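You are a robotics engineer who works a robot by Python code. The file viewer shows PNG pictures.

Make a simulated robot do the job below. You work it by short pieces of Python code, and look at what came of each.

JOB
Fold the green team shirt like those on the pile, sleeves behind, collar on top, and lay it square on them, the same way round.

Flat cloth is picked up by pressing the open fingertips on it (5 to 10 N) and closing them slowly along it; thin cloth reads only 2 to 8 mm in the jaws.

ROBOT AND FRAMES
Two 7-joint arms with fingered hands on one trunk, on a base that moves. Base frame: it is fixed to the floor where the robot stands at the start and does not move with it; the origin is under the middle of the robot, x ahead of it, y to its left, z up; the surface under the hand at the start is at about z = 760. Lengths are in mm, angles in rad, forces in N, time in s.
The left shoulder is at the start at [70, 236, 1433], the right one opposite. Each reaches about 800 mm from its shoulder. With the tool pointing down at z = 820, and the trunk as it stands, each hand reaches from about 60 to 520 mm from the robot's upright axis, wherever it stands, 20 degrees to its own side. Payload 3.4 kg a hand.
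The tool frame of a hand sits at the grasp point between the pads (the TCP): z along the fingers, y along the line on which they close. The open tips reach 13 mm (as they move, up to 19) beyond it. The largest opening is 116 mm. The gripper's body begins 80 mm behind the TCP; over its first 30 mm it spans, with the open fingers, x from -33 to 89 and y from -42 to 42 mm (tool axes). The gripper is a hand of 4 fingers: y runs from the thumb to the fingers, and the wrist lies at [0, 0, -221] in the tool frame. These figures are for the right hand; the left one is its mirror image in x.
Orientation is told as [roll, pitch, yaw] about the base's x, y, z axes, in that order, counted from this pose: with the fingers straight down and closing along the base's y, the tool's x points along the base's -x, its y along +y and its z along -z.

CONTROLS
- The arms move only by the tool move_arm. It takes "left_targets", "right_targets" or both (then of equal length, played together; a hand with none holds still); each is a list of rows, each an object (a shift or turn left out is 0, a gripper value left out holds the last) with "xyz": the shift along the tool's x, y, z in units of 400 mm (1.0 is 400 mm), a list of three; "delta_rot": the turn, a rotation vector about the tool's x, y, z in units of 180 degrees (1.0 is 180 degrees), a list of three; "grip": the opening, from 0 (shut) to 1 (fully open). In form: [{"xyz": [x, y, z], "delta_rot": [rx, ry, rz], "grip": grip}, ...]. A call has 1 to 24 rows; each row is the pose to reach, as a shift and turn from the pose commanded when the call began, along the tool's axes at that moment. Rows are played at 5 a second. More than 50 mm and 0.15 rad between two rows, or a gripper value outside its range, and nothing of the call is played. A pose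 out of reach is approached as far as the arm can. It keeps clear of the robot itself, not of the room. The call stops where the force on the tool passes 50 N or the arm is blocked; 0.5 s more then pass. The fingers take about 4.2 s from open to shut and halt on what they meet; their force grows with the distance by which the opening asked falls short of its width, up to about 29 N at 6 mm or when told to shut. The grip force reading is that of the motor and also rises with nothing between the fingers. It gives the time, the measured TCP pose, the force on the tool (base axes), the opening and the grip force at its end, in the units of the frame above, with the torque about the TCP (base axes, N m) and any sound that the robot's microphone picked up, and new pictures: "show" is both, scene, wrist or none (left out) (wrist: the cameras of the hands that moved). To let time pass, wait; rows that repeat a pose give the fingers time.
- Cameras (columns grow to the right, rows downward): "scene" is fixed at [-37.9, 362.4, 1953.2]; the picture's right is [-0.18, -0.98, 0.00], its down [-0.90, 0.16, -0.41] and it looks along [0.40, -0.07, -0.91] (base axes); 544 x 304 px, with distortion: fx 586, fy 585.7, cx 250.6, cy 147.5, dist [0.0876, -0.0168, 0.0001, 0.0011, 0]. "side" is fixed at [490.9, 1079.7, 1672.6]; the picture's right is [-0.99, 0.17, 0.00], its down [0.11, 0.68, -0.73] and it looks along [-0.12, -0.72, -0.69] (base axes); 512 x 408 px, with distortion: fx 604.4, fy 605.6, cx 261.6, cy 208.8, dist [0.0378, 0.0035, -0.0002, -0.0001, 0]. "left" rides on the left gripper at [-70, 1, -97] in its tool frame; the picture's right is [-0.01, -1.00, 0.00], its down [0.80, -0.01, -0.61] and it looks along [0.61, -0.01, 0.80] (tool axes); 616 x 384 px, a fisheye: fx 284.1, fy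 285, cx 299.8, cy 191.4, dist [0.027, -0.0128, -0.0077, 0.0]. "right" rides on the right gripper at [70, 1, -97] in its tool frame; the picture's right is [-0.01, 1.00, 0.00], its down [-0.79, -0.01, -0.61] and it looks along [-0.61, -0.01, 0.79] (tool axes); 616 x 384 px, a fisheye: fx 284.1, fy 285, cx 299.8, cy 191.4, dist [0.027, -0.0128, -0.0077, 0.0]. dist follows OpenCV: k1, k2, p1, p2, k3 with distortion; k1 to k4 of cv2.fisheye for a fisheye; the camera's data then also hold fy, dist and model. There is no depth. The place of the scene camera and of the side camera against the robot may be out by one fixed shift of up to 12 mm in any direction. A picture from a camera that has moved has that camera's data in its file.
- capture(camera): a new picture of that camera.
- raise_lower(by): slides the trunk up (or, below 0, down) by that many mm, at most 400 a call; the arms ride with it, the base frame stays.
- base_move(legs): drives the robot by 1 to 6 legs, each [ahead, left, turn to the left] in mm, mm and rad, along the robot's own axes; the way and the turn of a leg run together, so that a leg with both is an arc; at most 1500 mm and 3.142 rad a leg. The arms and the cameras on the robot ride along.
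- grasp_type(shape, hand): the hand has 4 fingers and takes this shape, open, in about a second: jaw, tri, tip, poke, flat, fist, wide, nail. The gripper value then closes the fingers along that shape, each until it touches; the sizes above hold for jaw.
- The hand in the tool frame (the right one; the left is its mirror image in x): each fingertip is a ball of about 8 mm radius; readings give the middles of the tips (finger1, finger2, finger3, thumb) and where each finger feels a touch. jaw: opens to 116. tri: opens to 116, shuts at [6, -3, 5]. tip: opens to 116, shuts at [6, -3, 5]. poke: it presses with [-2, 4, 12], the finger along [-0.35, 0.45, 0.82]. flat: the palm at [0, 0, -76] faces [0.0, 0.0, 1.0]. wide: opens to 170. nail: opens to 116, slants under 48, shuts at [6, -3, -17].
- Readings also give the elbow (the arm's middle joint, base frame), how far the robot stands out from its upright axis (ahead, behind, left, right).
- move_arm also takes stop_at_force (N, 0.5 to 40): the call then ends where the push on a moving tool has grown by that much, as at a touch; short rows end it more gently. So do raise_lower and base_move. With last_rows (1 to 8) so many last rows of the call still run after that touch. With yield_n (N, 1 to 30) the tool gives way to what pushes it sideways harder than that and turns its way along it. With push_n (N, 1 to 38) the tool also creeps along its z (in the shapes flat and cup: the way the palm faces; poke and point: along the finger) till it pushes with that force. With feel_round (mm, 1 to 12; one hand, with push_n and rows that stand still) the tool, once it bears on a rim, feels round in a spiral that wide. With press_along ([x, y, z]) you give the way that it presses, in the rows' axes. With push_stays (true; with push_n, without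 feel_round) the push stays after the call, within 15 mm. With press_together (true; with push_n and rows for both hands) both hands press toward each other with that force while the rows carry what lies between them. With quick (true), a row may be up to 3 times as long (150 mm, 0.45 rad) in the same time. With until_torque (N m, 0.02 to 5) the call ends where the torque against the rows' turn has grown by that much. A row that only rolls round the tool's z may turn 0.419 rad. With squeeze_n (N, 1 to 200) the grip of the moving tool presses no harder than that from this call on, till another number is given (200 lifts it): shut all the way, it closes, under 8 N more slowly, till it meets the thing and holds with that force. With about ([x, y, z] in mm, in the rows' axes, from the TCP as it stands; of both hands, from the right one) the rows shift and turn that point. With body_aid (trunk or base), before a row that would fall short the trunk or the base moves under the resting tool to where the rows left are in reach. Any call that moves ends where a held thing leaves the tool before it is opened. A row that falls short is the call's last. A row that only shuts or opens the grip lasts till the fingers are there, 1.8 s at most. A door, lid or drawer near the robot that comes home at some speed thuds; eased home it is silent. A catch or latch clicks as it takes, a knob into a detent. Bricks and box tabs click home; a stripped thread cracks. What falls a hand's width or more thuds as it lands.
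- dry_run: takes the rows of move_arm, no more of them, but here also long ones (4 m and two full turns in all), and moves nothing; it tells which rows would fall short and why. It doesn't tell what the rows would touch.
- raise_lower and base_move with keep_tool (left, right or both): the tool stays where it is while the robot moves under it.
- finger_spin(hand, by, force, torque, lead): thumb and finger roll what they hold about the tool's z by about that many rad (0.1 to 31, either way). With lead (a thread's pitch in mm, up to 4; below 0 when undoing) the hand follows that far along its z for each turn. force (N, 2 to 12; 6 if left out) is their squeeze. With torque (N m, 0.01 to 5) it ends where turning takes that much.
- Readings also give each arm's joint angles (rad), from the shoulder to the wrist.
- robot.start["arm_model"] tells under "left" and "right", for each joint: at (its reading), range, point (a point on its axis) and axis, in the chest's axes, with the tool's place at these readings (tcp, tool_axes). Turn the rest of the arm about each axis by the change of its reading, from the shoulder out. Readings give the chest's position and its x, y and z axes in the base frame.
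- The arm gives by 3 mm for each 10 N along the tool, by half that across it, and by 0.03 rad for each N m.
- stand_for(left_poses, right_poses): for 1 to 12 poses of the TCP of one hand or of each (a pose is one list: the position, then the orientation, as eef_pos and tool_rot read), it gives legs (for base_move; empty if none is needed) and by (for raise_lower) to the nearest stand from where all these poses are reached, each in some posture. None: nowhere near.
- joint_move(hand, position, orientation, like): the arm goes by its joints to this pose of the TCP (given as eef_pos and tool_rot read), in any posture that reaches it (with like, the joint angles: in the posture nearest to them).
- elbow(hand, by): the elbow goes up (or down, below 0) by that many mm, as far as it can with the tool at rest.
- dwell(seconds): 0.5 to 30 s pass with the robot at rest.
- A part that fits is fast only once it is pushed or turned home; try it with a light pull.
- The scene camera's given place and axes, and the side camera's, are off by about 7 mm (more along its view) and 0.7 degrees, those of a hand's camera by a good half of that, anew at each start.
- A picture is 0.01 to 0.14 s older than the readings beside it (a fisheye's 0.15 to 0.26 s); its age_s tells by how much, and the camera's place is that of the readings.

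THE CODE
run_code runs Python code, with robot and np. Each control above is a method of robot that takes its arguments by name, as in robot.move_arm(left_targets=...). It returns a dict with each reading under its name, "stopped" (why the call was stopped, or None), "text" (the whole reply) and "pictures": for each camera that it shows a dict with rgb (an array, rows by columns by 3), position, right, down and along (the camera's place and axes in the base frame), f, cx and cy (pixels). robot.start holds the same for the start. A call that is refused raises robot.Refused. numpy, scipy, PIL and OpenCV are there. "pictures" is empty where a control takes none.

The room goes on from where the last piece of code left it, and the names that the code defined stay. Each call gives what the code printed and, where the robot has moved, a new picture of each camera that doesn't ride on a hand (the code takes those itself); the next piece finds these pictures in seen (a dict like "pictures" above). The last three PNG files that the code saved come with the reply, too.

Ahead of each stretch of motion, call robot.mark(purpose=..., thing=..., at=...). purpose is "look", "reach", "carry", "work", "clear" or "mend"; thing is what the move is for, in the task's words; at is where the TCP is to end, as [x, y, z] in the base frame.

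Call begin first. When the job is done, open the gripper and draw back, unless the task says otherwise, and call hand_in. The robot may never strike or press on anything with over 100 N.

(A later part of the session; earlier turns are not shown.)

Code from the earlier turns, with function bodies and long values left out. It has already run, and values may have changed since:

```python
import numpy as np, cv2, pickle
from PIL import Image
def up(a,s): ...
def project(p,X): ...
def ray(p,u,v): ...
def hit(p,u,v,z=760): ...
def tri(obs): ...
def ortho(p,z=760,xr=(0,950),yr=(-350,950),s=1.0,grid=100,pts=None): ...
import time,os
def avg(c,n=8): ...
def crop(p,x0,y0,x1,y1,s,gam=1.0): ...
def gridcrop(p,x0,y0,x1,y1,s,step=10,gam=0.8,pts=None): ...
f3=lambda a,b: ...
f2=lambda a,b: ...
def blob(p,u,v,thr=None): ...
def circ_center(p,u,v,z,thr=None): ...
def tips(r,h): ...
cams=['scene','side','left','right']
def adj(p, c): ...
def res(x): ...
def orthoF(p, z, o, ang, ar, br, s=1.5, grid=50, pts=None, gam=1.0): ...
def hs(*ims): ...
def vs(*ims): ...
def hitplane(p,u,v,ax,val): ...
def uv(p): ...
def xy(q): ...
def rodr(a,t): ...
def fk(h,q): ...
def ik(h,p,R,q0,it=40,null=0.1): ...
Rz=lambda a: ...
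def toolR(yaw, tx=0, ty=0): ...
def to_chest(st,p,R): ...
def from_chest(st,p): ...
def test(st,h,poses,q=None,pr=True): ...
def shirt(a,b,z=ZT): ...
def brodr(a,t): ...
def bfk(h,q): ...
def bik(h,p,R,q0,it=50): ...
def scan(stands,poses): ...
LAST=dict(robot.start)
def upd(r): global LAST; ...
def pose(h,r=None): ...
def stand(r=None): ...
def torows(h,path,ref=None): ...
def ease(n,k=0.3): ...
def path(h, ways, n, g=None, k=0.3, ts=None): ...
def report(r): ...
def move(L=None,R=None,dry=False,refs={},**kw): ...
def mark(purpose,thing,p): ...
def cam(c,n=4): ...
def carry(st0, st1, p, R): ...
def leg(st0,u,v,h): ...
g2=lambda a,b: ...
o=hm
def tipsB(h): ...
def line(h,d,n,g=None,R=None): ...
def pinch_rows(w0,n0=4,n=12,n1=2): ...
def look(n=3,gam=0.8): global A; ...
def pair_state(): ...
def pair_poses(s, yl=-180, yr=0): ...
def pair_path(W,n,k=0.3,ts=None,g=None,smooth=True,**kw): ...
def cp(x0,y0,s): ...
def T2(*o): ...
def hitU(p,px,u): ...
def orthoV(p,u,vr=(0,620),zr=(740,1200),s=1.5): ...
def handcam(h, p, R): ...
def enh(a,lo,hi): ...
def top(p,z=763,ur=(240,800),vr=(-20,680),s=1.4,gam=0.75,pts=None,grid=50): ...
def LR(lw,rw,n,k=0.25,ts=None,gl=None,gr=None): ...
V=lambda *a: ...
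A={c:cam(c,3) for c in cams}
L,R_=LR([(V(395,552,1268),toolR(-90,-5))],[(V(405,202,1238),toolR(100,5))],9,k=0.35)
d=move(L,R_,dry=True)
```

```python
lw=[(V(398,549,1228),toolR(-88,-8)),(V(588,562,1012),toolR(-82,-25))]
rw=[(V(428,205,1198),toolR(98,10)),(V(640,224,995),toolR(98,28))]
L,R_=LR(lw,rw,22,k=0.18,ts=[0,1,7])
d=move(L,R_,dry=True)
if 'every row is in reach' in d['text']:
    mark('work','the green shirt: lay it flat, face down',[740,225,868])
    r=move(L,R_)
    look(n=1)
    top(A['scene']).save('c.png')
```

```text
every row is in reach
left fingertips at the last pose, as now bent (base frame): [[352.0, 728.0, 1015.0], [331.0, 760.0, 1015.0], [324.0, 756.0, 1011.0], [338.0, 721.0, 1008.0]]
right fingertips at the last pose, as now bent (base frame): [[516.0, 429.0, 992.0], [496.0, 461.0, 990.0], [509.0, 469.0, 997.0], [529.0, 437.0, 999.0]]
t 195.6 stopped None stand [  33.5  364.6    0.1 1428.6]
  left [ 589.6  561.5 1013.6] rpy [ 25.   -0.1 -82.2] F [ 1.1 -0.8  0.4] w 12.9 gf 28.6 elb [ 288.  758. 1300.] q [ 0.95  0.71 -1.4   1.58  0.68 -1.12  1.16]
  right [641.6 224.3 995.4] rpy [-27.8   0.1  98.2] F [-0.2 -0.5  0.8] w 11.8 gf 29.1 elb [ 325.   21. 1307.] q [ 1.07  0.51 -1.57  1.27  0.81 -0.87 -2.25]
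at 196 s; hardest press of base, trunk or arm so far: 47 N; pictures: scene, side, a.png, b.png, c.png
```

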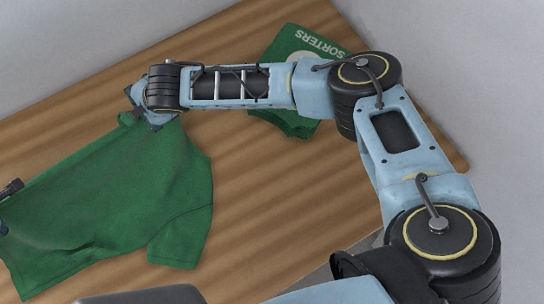

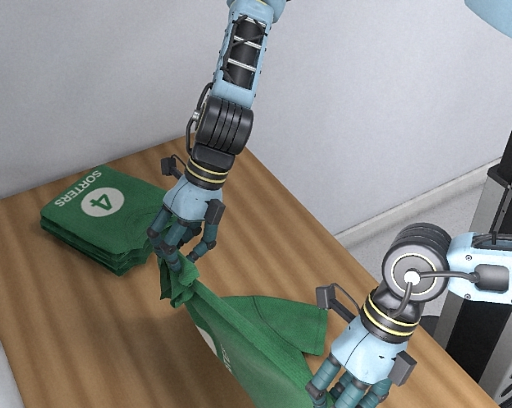

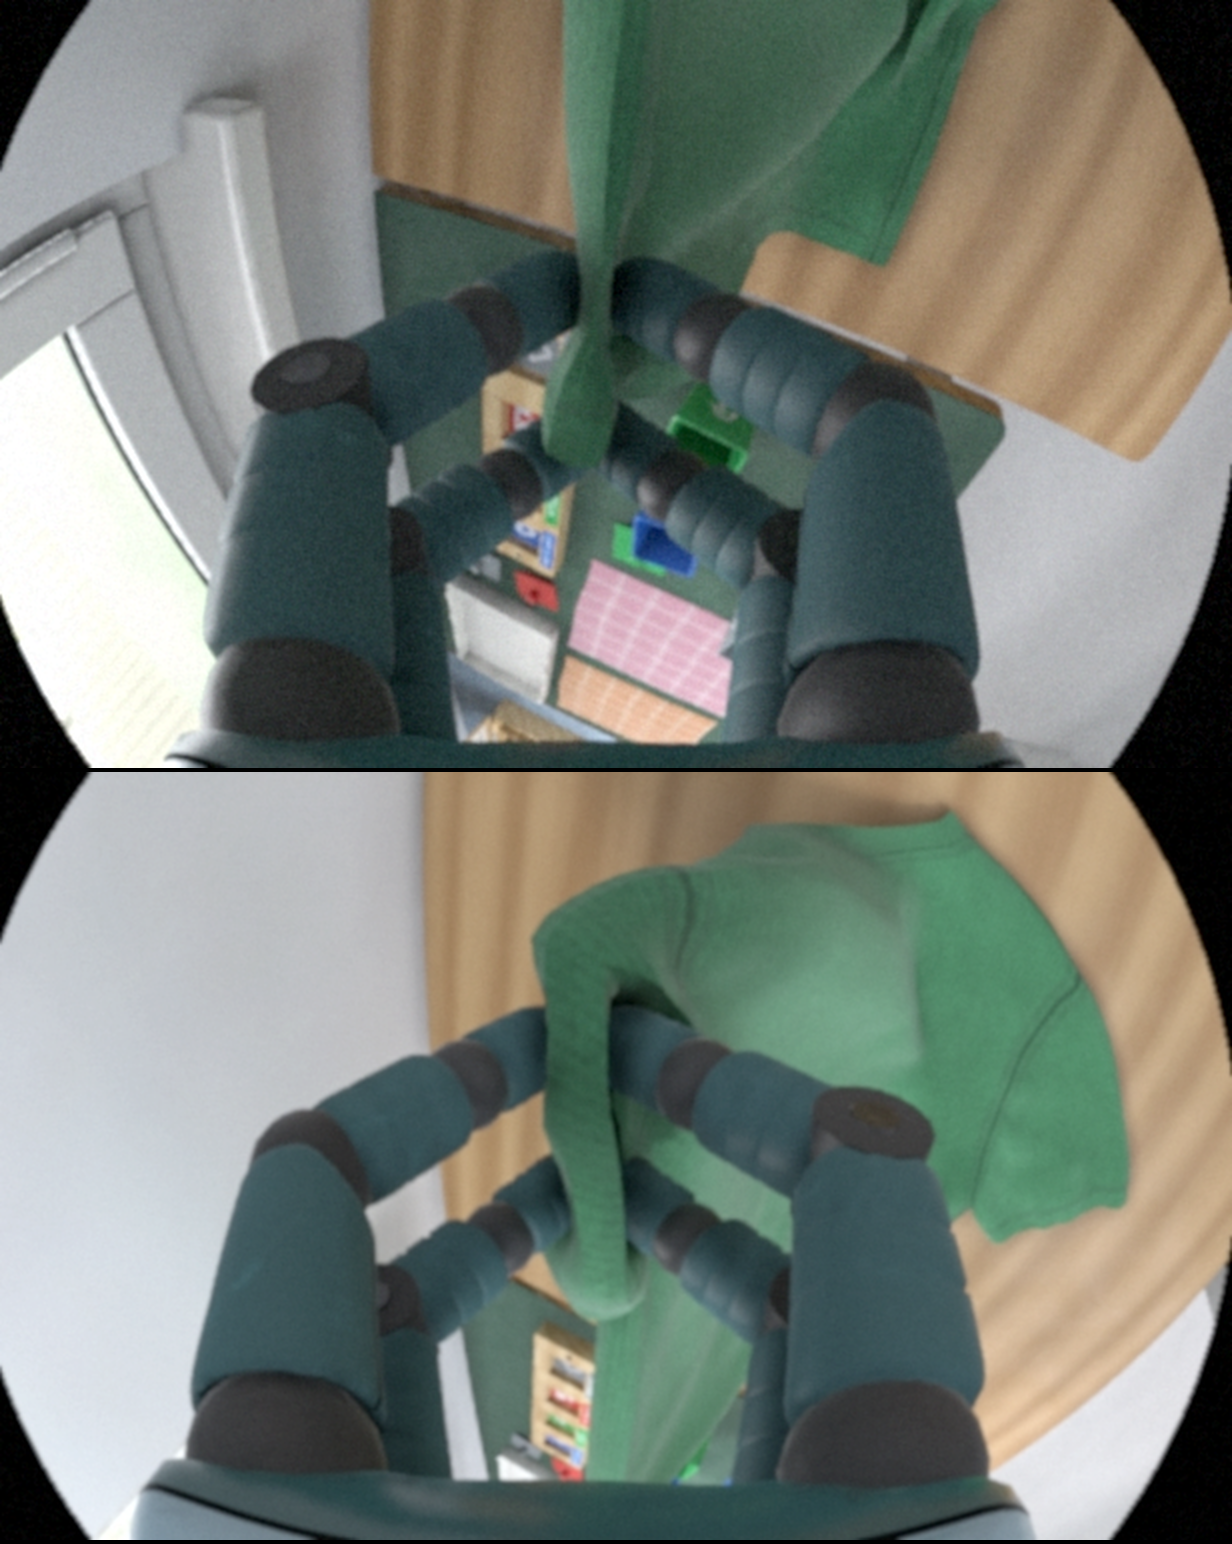

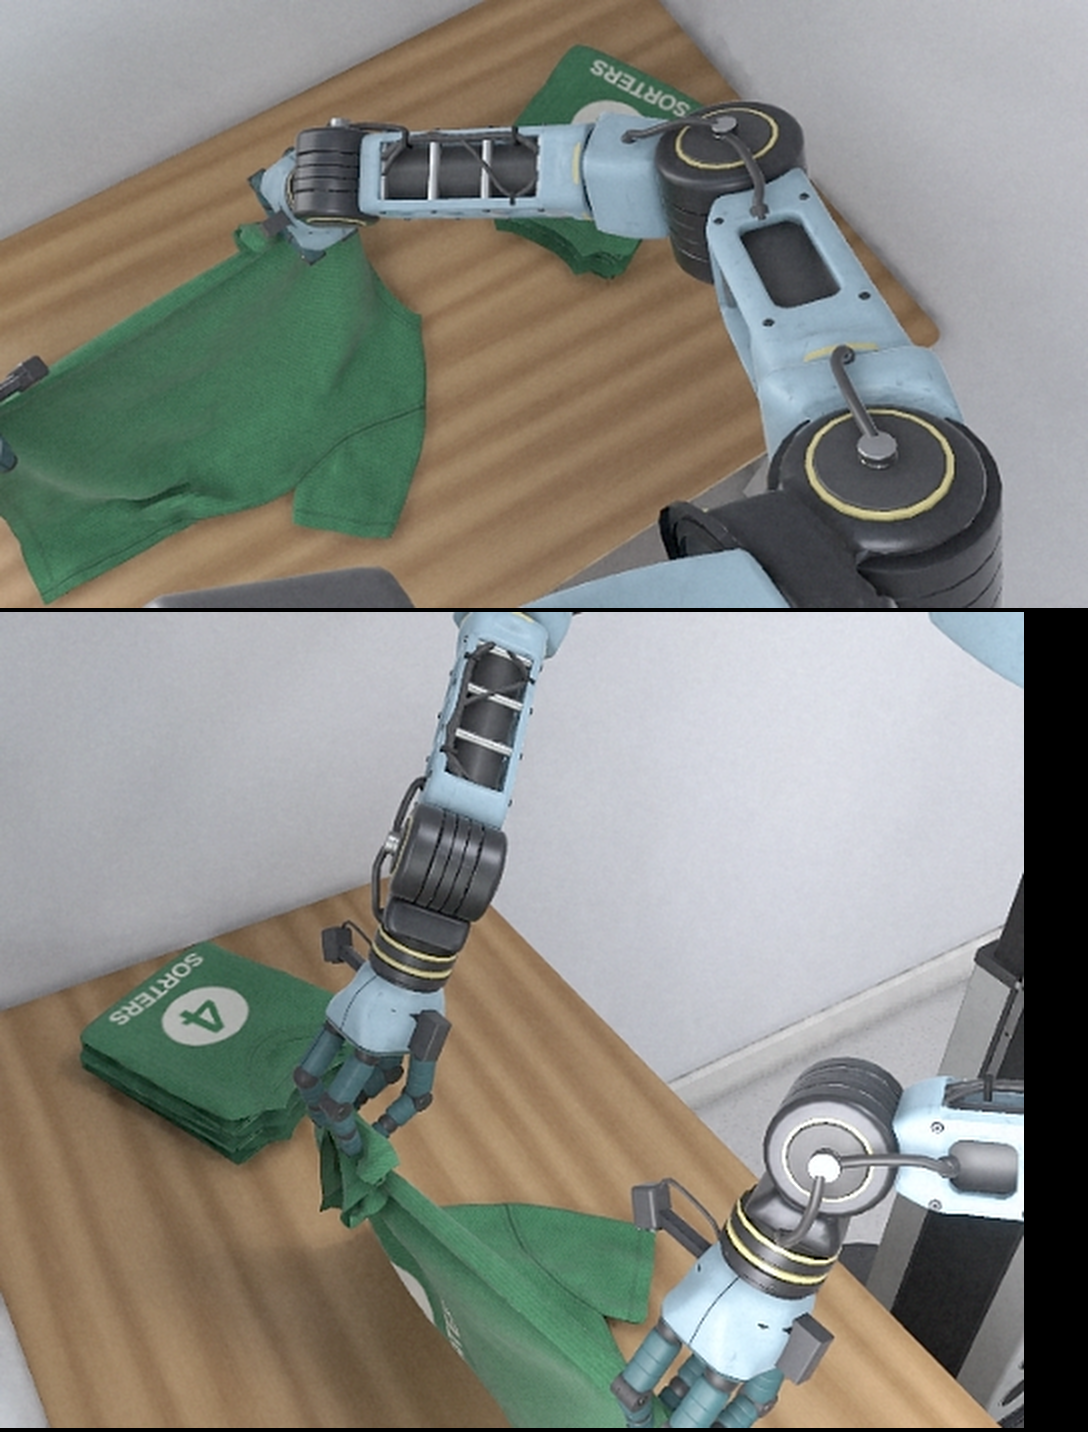

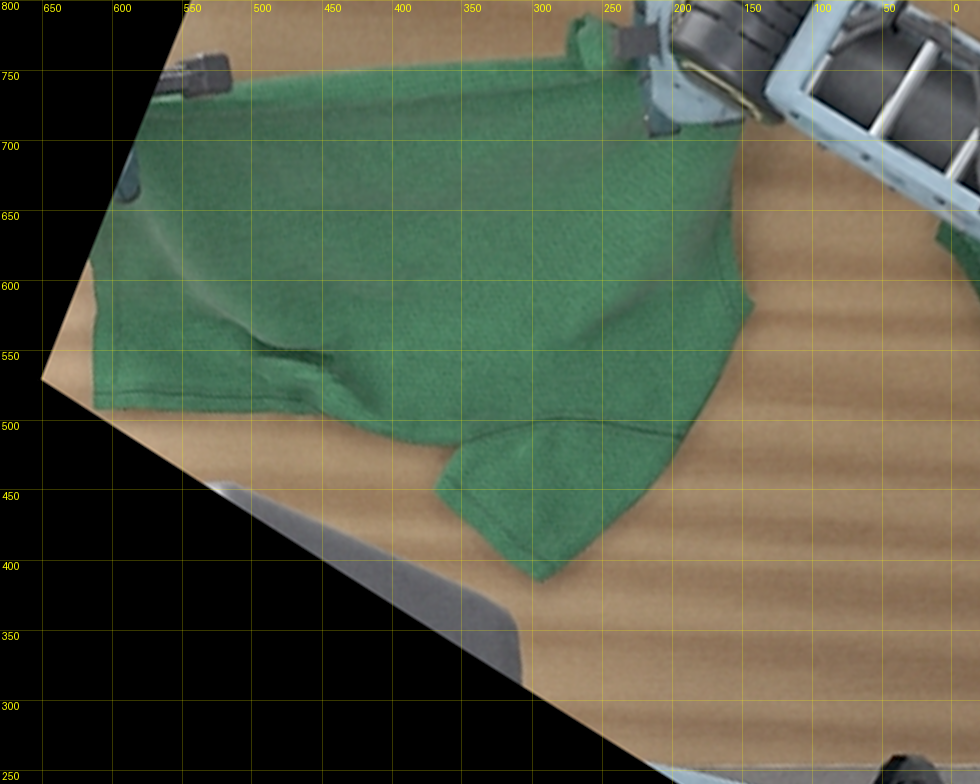

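```python
import inspect
print(stand())
for h in ('left','right'):
    p,R=pose(h); print(h,p,R.round(2))
look(2)
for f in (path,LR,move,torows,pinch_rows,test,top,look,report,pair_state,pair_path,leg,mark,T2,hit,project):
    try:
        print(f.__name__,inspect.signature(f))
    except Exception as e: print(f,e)
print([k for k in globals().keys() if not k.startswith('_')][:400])
print(LAST['text'][:3000])
```

```text
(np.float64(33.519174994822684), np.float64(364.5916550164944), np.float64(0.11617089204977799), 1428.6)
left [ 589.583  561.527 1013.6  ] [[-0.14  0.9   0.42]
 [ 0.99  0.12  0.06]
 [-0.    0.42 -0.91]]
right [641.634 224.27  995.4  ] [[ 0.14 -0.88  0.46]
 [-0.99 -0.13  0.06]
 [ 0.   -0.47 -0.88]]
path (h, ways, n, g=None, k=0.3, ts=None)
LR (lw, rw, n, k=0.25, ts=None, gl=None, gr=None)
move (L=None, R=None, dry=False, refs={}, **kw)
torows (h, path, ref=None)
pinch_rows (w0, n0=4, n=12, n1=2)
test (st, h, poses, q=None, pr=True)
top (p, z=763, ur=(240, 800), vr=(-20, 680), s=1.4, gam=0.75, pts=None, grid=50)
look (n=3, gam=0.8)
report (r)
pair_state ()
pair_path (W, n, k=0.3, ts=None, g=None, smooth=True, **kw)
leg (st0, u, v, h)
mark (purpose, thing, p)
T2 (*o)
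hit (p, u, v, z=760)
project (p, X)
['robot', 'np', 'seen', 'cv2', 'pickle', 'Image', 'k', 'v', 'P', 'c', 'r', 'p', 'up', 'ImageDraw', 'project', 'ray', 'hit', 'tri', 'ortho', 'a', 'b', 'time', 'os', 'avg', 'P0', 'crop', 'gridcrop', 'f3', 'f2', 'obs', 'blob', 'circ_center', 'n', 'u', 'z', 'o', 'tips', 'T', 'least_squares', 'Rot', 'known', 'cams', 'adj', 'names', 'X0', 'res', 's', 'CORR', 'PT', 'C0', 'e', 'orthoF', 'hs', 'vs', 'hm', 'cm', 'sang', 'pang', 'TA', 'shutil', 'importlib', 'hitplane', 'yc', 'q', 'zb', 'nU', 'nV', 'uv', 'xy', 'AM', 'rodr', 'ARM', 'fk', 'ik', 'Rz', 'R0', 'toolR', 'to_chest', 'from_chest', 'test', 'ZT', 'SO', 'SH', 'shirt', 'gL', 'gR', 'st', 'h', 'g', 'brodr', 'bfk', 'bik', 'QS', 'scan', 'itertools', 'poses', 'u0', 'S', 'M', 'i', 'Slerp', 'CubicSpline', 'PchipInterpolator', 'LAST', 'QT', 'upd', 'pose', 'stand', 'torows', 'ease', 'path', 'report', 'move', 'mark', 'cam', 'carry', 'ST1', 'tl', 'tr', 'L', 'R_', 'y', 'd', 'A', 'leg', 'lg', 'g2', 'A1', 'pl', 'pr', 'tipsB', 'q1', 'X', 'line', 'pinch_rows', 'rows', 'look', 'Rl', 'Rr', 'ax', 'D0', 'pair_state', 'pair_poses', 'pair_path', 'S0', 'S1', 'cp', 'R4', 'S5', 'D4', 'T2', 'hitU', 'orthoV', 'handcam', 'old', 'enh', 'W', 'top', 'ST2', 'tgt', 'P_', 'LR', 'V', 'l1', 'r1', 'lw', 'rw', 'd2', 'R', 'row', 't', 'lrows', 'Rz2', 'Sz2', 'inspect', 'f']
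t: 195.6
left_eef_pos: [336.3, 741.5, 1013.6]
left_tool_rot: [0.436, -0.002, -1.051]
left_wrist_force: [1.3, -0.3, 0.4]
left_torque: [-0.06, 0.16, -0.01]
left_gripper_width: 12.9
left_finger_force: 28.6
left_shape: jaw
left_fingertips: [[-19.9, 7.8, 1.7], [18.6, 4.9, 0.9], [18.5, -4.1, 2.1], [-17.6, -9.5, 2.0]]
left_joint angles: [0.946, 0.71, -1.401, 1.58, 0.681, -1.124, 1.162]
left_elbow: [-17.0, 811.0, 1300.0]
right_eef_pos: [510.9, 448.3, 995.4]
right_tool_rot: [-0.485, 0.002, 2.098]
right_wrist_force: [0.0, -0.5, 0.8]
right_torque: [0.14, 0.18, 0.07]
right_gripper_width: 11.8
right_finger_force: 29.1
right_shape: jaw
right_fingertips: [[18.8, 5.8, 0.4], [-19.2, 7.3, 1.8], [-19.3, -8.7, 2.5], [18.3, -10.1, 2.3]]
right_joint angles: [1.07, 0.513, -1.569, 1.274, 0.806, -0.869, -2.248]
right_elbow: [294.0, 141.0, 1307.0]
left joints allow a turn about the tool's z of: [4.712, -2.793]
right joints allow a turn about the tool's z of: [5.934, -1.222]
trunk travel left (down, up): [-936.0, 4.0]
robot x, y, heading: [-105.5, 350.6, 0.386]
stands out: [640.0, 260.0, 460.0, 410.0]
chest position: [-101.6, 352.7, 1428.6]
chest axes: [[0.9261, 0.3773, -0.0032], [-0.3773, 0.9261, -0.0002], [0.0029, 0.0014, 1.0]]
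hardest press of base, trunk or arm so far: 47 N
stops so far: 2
at 196 s; hardest press of base, trunk or arm so far: 47 N; pictures: a.png, b.png
```

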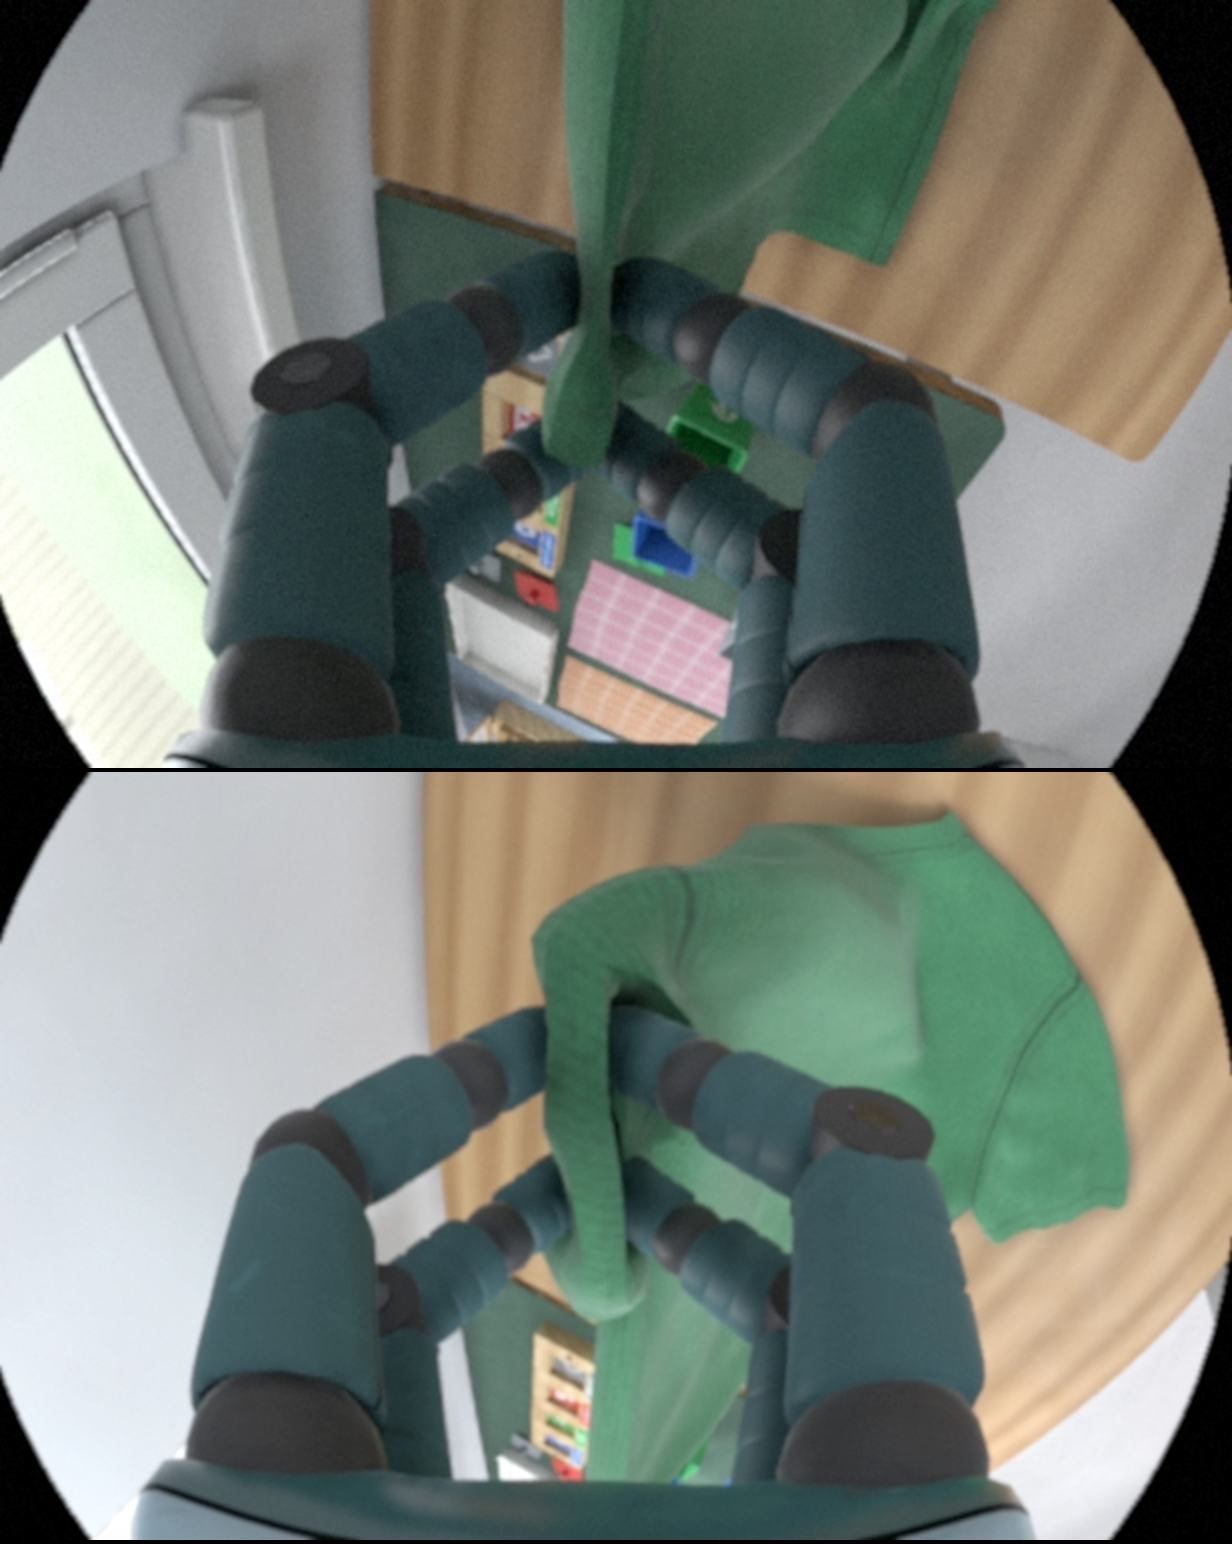

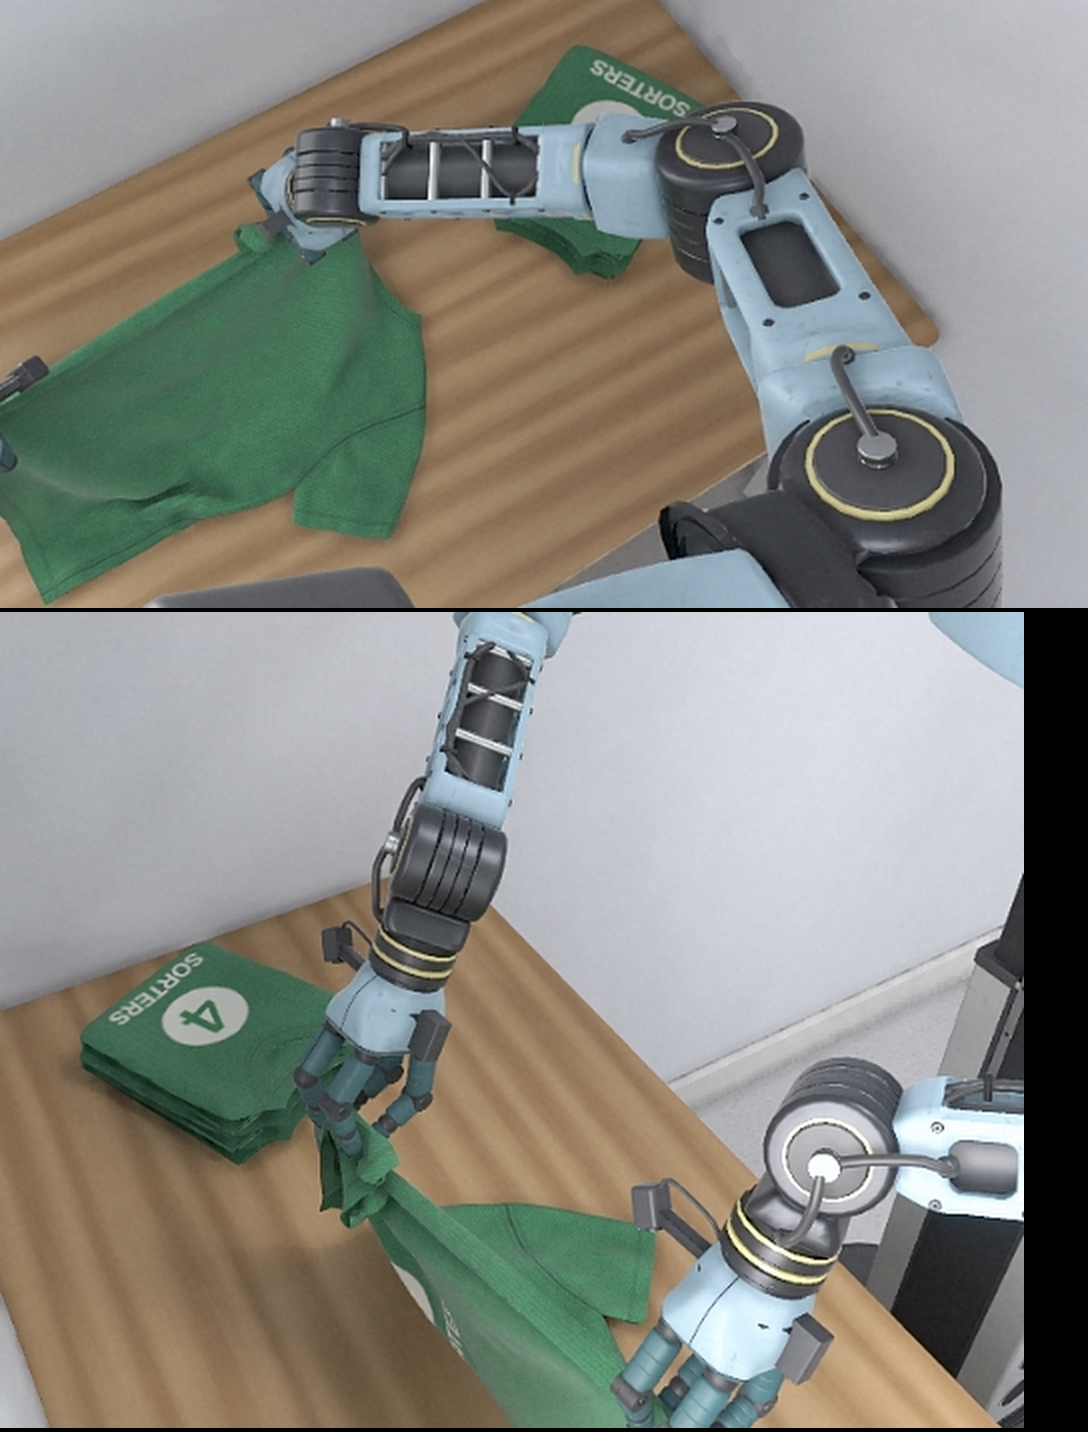

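```python
print(type(A), A.keys() if hasattr(A,'keys') else None)
im1=top(A['scene'],ur=(280,920),vr=(-20,680),s=1.2)
im2=top(A['side'],ur=(280,920),vr=(-20,680),s=1.2)
print(type(im1))
o=hs([im1,im2]) if True else None
(o if isinstance(o,Image.Image) else Image.fromarray(o)).save('a.png')
import time; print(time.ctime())
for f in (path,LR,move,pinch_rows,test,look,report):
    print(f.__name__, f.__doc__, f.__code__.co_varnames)
```

```text
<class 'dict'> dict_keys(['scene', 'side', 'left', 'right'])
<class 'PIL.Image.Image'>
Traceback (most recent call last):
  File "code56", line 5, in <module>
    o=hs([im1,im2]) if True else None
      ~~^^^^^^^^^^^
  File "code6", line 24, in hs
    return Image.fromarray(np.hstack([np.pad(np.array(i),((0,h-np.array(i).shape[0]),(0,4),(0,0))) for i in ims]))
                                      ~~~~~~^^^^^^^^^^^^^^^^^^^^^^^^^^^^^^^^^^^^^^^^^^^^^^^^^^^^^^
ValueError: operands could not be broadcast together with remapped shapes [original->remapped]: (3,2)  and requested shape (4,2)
at 196 s; hardest press of base, trunk or arm so far: 47 N; pictures: none, as the robot has not moved
```

```python
hs(im1,im2).save('a.png')
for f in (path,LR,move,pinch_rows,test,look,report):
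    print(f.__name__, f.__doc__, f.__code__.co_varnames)
```

```text
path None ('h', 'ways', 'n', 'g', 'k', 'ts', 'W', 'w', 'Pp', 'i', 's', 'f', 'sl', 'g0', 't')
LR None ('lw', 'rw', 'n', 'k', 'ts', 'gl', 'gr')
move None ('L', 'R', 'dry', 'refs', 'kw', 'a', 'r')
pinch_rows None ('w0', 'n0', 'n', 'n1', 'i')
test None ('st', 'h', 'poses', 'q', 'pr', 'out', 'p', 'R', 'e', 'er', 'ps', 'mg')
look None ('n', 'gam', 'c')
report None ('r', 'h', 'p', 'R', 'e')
at 196 s; hardest press of base, trunk or arm so far: 47 N; pictures: a.png
```

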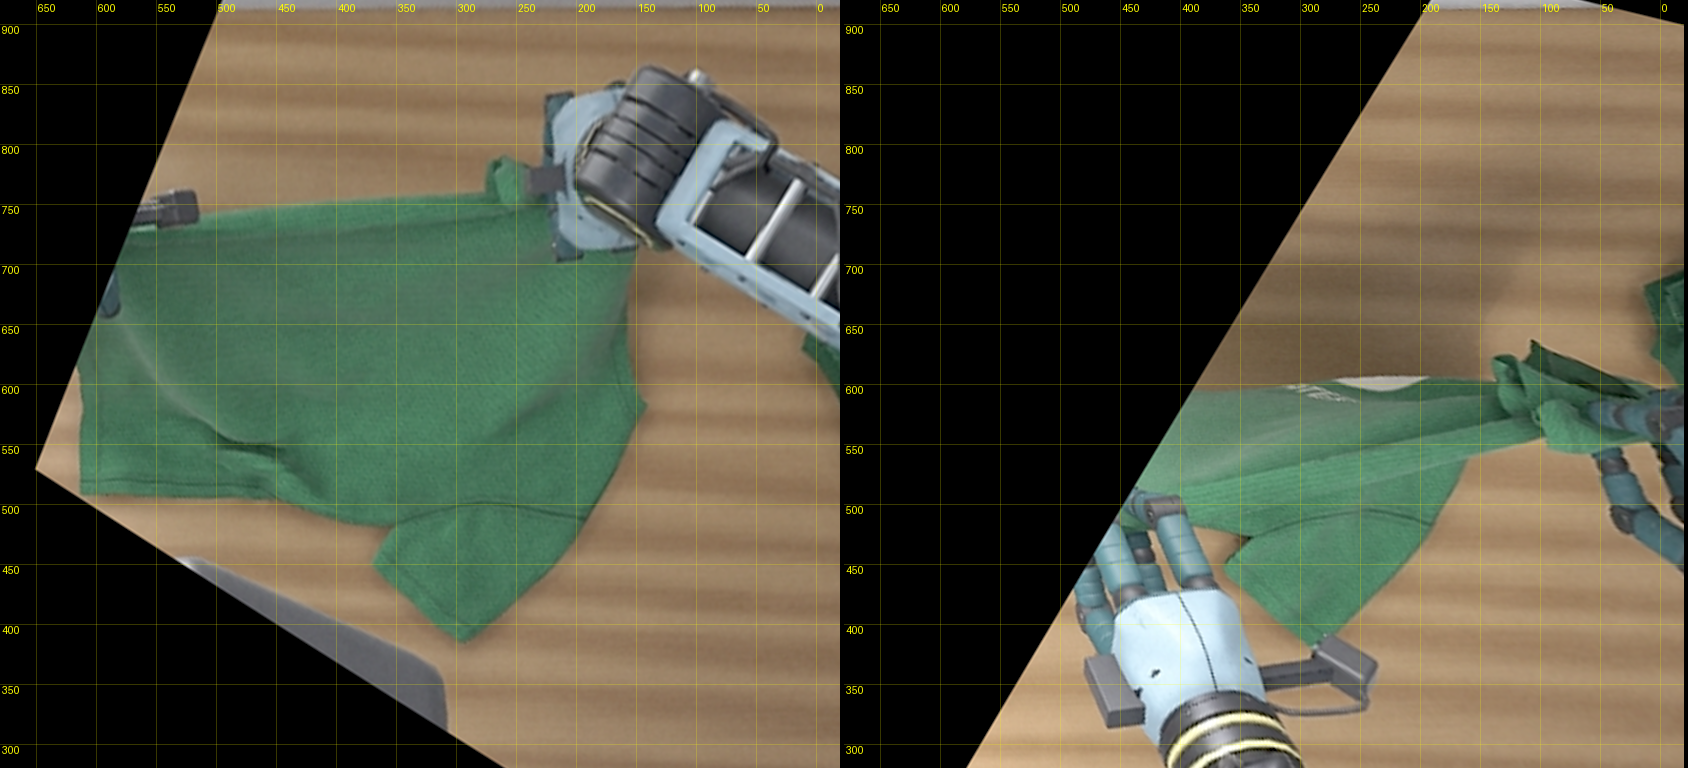

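```python
psi=np.radians(-95.5); ea=np.array([np.cos(psi),np.sin(psi)]); eb=np.array([ea[1],-ea[0]]); O=np.array([685.6,627.8])
def MP(a,b): return O+a*ea+b*eb
print(eb, MP(452,155),MP(378,-190),MP(30,-132),MP(378,-97),MP(30,-97))
ql=np.array(LAST['left_joint angles']) if 'left_joint angles' in LAST else None
print([k for k in LAST.keys()])
qr=np.array(LAST['right_joint angles'])
for st in [(100,365,0,1180),(130,365,0,1210),(130,365,0,1150),(160,365,0,1210)]:
    print('---',st)
    test(st,'left',[(pose('left')),(V(700,573,900),toolR(-86,-27)),(V(798,585,795),toolR(-92,-28)),(V(748,590,788),toolR(-95,-30))],q=ql)
    test(st,'right',[(pose('right')),(V(710,233,920),toolR(92,28)),(V(775,242,843),toolR(88,28)),(V(660,250,792),toolR(85,35))],q=qr)
```

```text
[-0.995  0.096] [487.991 192.737] [838.496 233.33 ] [814.117 585.286] [745.924 242.243] [779.278 588.641]
['stopped', 'text', 't', 'left_eef_pos', 'left_tool_rot', 'left_wrist_force', 'left_torque', 'left_gripper_width', 'left_finger_force', 'left_shape', 'left_fingertips', 'left_joint angles', 'left_elbow', 'right_eef_pos', 'right_tool_rot', 'right_wrist_force', 'right_torque', 'right_gripper_width', 'right_finger_force', 'right_shape', 'right_fingertips', 'right_joint angles', 'right_elbow', 'trunk travel left (down, up)', 'robot x, y, heading', 'stands out', 'chest position', 'chest axes', 'pictures', 'arm_model', "left joints allow a turn about the tool's z of", "right joints allow a turn about the tool's z of", 'the right forearm leant on something, up to 48 N', 'hardest press of base, trunk or arm so far', 'stops so far', 'stopped in row 10 (right hand)', 'the right forearm leant on something, up to 23 N', 'the right forearm leant on something, up to 13 N', 'stopped in row 6 (right hand)', 'left_mean force', 'right_mean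 force']
--- (100, 365, 0, 1180)
  left [ 590.  562. 1014.] err 0 0.00 q [ 1.45  0.98 -1.33  2.14  1.17 -1.59  1.26] margin 0.37 j4 elbow [ 350.  812. 1167.] sw 328
  left [700. 573. 900.] err 0 0.00 q [ 1.26  0.79 -1.42  1.65  0.96 -1.24  1.  ] margin 0.77 j6 elbow [ 379.  775. 1120.] sw 434
  left [798. 585. 795.] err 0 0.00 q [ 1.13  0.39 -1.36  0.81  1.02 -0.87  0.48] margin 0.77 j4 elbow [ 416.  681. 1074.] sw 553
  left [748. 590. 788.] err 0 0.00 q [ 1.01  0.63 -1.33  1.23  0.87 -0.89  0.65] margin 1.03 j2 elbow [ 380.  741. 1062.] sw 505
  right [642. 224. 995.] err 0 0.00 q [ 1.51  0.82 -1.47  1.94  1.15 -1.37 -2.13] margin 0.57 j4 elbow [ 383.  -51. 1171.] sw 374
  right [710. 233. 920.] err 0 0.00 q [ 1.42  0.61 -1.56  1.58  1.03 -1.22 -2.11] margin 0.79 j6 elbow [ 412.   -4. 1143.] sw 448
  right [775. 242. 843.] err 0 0.00 q [ 1.29  0.33 -1.57  1.04  0.99 -1.03 -2.23] margin 0.73 j2 elbow [ 433.   68. 1106.] sw 529
  right [660. 250. 792.] err 0 0.00 q [ 1.09  0.57 -1.63  1.65  0.5  -1.16 -1.68] margin 0.84 j6 elbow [ 393.    7. 1065.] sw 435
--- (130, 365, 0, 1210)
  left [ 590.  562. 1014.] err 0 0.00 q [ 1.34  1.04 -1.32  2.27  1.09 -1.58  1.33] margin 0.24 j4 elbow [ 366.  823. 1181.] sw 297
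  left [700. 573. 900.] err 0 0.00 q [ 1.16  0.84 -1.41  1.76  0.87 -1.23  1.07] margin 0.75 j4 elbow [ 393.  787. 1134.] sw 412
  left [798. 585. 795.] err 0 0.00 q [ 1.04  0.48 -1.36  0.98  0.93 -0.85  0.61] margin 0.88 j2 elbow [ 429.  703. 1088.] sw 537
  left [748. 590. 788.] err 0 0.00 q [ 0.92  0.68 -1.33  1.32  0.77 -0.86  0.74] margin 1.08 j2 elbow [ 393.  752. 1078.] sw 491
  right [642. 224. 995.] err 0 0.00 q [ 1.43  0.87 -1.48  2.07  1.06 -1.36 -2.05] margin 0.44 j4 elbow [ 401.  -62. 1185.] sw 345
  right [710. 233. 920.] err 0 0.00 q [ 1.33  0.67 -1.57  1.7   0.93 -1.22 -2.03] margin 0.79 j6 elbow [ 431.  -17. 1156.] sw 424
  right [775. 242. 843.] err 0 0.00 q [ 1.22  0.4  -1.57  1.19  0.89 -1.03 -2.12] margin 0.80 j2 elbow [ 452.   50. 1119.] sw 510
  right [660. 250. 792.] err 0 0.00 q [ 0.98  0.58 -1.62  1.69  0.38 -1.18 -1.63] margin 0.82 j4 elbow [ 407.    2. 1074.] sw 426
--- (130, 365, 0, 1150)
  left [ 590.  562. 1014.] err 0 0.00 q [ 1.55  1.02 -1.33  2.24  1.28 -1.65  1.31] margin 0.27 j4 elbow [ 371.  821. 1155.] sw 303
  left [700. 573. 900.] err 0 0.00 q [ 1.34  0.88 -1.45  1.82  1.   -1.3   1.07] margin 0.69 j4 elbow [ 397.  793. 1109.] sw 400
  left [798. 585. 795.] err 0 0.00 q [ 1.16  0.58 -1.41  1.16  0.99 -0.97  0.66] margin 0.98 j2 elbow [ 431.  727. 1058.] sw 515
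  left [748. 590. 788.] err 0 0.00 q [ 1.05  0.77 -1.36  1.48  0.86 -0.97  0.76] margin 1.03 j4 elbow [ 395.  771. 1048.] sw 465
  right [642. 224. 995.] err 0 0.00 q [ 1.58  0.87 -1.45  2.06  1.22 -1.44 -2.08] margin 0.45 j4 elbow [ 404.  -61. 1156.] sw 347
  right [710. 233. 920.] err 0 0.00 q [ 1.48  0.68 -1.57  1.75  1.06 -1.29 -2.04] margin 0.72 j6 elbow [ 434.  -22. 1130.] sw 415
  right [775. 242. 843.] err 0 0.00 q [ 1.35  0.45 -1.59  1.31  0.98 -1.13 -2.11] margin 0.85 j2 elbow [ 457.   36. 1092.] sw 493
  right [660. 250. 792.] err 0 0.00 q [ 1.14  0.64 -1.65  1.84  0.52 -1.27 -1.63] margin 0.67 j4 elbow [ 419.  -11. 1050.] sw 396
--- (160, 365, 0, 1210)
  left [ 590.  562. 1014.] err 0 0.00 q [ 1.33  1.09 -1.31  2.39  1.1  -1.6   1.39] margin 0.13 j4 elbow [ 384.  831. 1182.] sw 267
  left [700. 573. 900.] err 0 0.00 q [ 1.14  0.91 -1.42  1.9   0.84 -1.25  1.14] margin 0.62 j4 elbow [ 409.  801. 1136.] sw 384
  left [798. 585. 795.] err 0 0.00 q [ 1.01  0.6  -1.38  1.2   0.85 -0.89  0.74] margin 1.00 j2 elbow [ 443.  732. 1087.] sw 510
  left [748. 590. 788.] err 0 0.00 q [ 0.88  0.77 -1.34  1.48  0.71 -0.88  0.83] margin 1.03 j4 elbow [ 406.  772. 1079.] sw 464
  right [642. 224. 995.] err 0 0.00 q [ 1.42  0.92 -1.48  2.19  1.04 -1.4  -1.99] margin 0.32 j4 elbow [ 422.  -71. 1185.] sw 316
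  right [710. 233. 920.] err 0 0.00 q [ 1.32  0.72 -1.57  1.84  0.89 -1.26 -1.95] margin 0.67 j4 elbow [ 452.  -31. 1154.] sw 396
  right [775. 242. 843.] err 0 0.00 q [ 1.2   0.48 -1.58  1.37  0.83 -1.08 -2.02] margin 0.88 j2 elbow [ 473.   28. 1117.] sw 483
  right [660. 250. 792.] err 0 0.00 q [ 0.94  0.63 -1.62  1.8   0.33 -1.24 -1.58] margin 0.71 j4 elbow [ 427.   -8. 1069.] sw 403
at 196 s; hardest press of base, trunk or arm so far: 47 N; pictures: none, as the robot has not moved
```

```python
mark('work','green team shirt',(798,585,795))
r=robot.raise_lower(by=-245,keep_tool='both'); upd(r); report(r)
if not r['stopped']:
    lg=leg(stand(),118,364.6,0); print(lg)
    r=robot.base_move(legs=[lg],keep_tool='both'); upd(r); report(r)
print(stand())
lw=[(V(700,573,900),toolR(-87,-27)),(V(797,585,797),toolR(-94,-28))]
rw=[(V(711,233,921),toolR(92,28)),(V(776,242,845),toolR(86,28))]
L,R_=LR(lw,rw,14)
print([round(np.linalg.norm(a[0]-b[0])) for a,b in zip(L,R_)])
print(move(L,R_,dry=True))
```

```text
t 199.8 stopped None stand [  33.5  364.6    0.1 1185.7]
  left [ 589.2  560.9 1014.2] rpy [ 25.1  -0.1 -82.2] F [ 1.4 -0.2  0.4] w 12.9 gf 28.6 elb [ 307.  780. 1145.] q [ 1.32  0.8  -1.18  1.85  1.06 -1.61  1.07]
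  right [641.  224.4 996.5] rpy [-27.9   0.1  98.1] F [-0.1 -0.6  0.5] w 11.8 gf 28.7 elb [ 335.  -19. 1167.] q [ 1.47  0.67 -1.42  1.63  1.14 -1.33 -2.31]
[84.48080452332204, -0.07730018279599644, -0.00202756456124753]
t 202.3 stopped None stand [ 114.9  363.5    0.2 1185.6]
  left [ 589.3  561.1 1014.3] rpy [ 25.1  -0.1 -82.2] F [ 1.6 -1.   0.2] w 12.9 gf 29.3 elb [ 359.  813. 1143.] q [ 1.26  0.97 -1.13  2.21  1.1  -1.69  1.25]
  right [641.1 224.6 996.2] rpy [-27.9   0.1  98. ] F [ 0.2 -1.1  0. ] w 11.8 gf 29.0 elb [ 390.  -56. 1164.] q [ 1.44  0.84 -1.4   2.02  1.1  -1.42 -2.1 ]
(np.float64(114.94332406221126), np.float64(363.5109382859469), np.float64(0.23076245107594273), 1185.6)
[341, 340, 340, 340, 340, 340, 341, 342, 343, 344, 345, 346, 347, 347]
every row is in reach
left fingertips at the last pose, as now bent (base frame): [[534.0, 826.0, 799.0], [519.0, 861.0, 798.0], [511.0, 858.0, 794.0], [519.0, 822.0, 791.0]]
right fingertips at the last pose, as now bent (base frame): [[630.0, 496.0, 841.0], [617.0, 532.0, 839.0], [632.0, 536.0, 846.0], [645.0, 501.0, 847.0]]
{'stopped': None, 'text': 'every row is in reach\nleft fingertips at the last pose, as now bent (base frame): [[534.0, 826.0, 799.0], [519.0, 861.0, 798.0], [511.0, 858.0, 794.0], [519.0, 822.0, 791.0]]\nright fingertips at the last pose, as now bent (base frame): [[630.0, 496.0, 841.0], [617.0, 532.0, 839.0], [632.0, 536.0, 846.0], [645.0, 501.0, 847.0]]', 'every row is in reach': '', 'left fingertips at the last pose, as now bent (base frame)': [[534.0, 826.0, 799.0], [519.0, 861.0, 798.0], [511.0, 858.0, 794.0], [519.0, 822.0, 791.0]], 'right fingertips at the last pose, as now bent (base frame)': [[630.0, 496.0, 841.0], [617.0, 532.0, 839.0], [632.0, 536.0, 846.0], [645.0, 501.0, 847.0]], 'pictures':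 {}}
at 203 s; hardest press of base, trunk or arm so far: 47 N; pictures: scene, side
```

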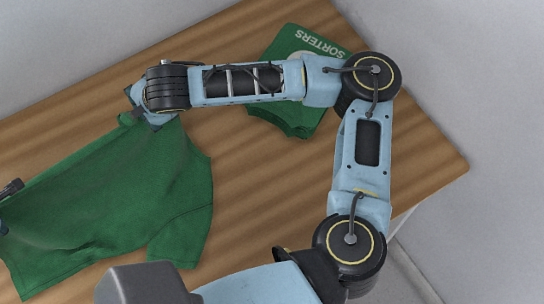

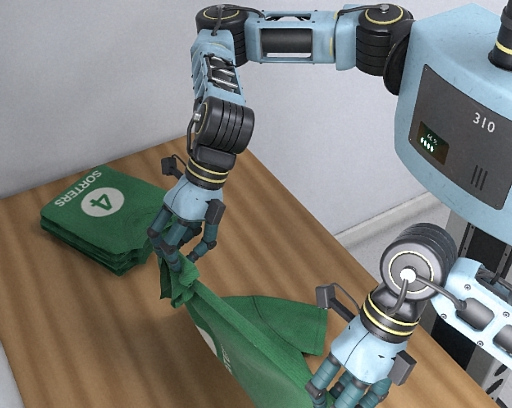

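```python
mark('work','green team shirt',(797,585,797))
r=move(L,R_)
look(3)
im1=top(A['scene'],ur=(280,920),vr=(-20,680),s=1.2)
im2=top(A['side'],ur=(280,920),vr=(-20,680),s=1.2)
hs(im1,im2).save('c.png')
```

```text
t 206.3 stopped None stand [ 114.7  363.5    0.2 1184.7]
  left [797.4 585.1 796.8] rpy [ 27.9   0.1 -94.1] F [ 1.6 -1.4  0.8] w 12.9 gf 28.8 elb [ 416.  702. 1070.] q [ 1.08  0.48 -1.3   0.97  0.95 -0.91  0.51]
  right [776.1 242.7 844.4] rpy [-27.7   0.1  86.2] F [ 0.4 -0.5  0.6] w 11.8 gf 28.9 elb [ 440.   57. 1102.] q [ 1.25  0.37 -1.51  1.15  0.91 -1.1  -2.15]
at 210 s; hardest press of base, trunk or arm so far: 47 N; pictures: scene, side, a.png, b.png, c.png
```

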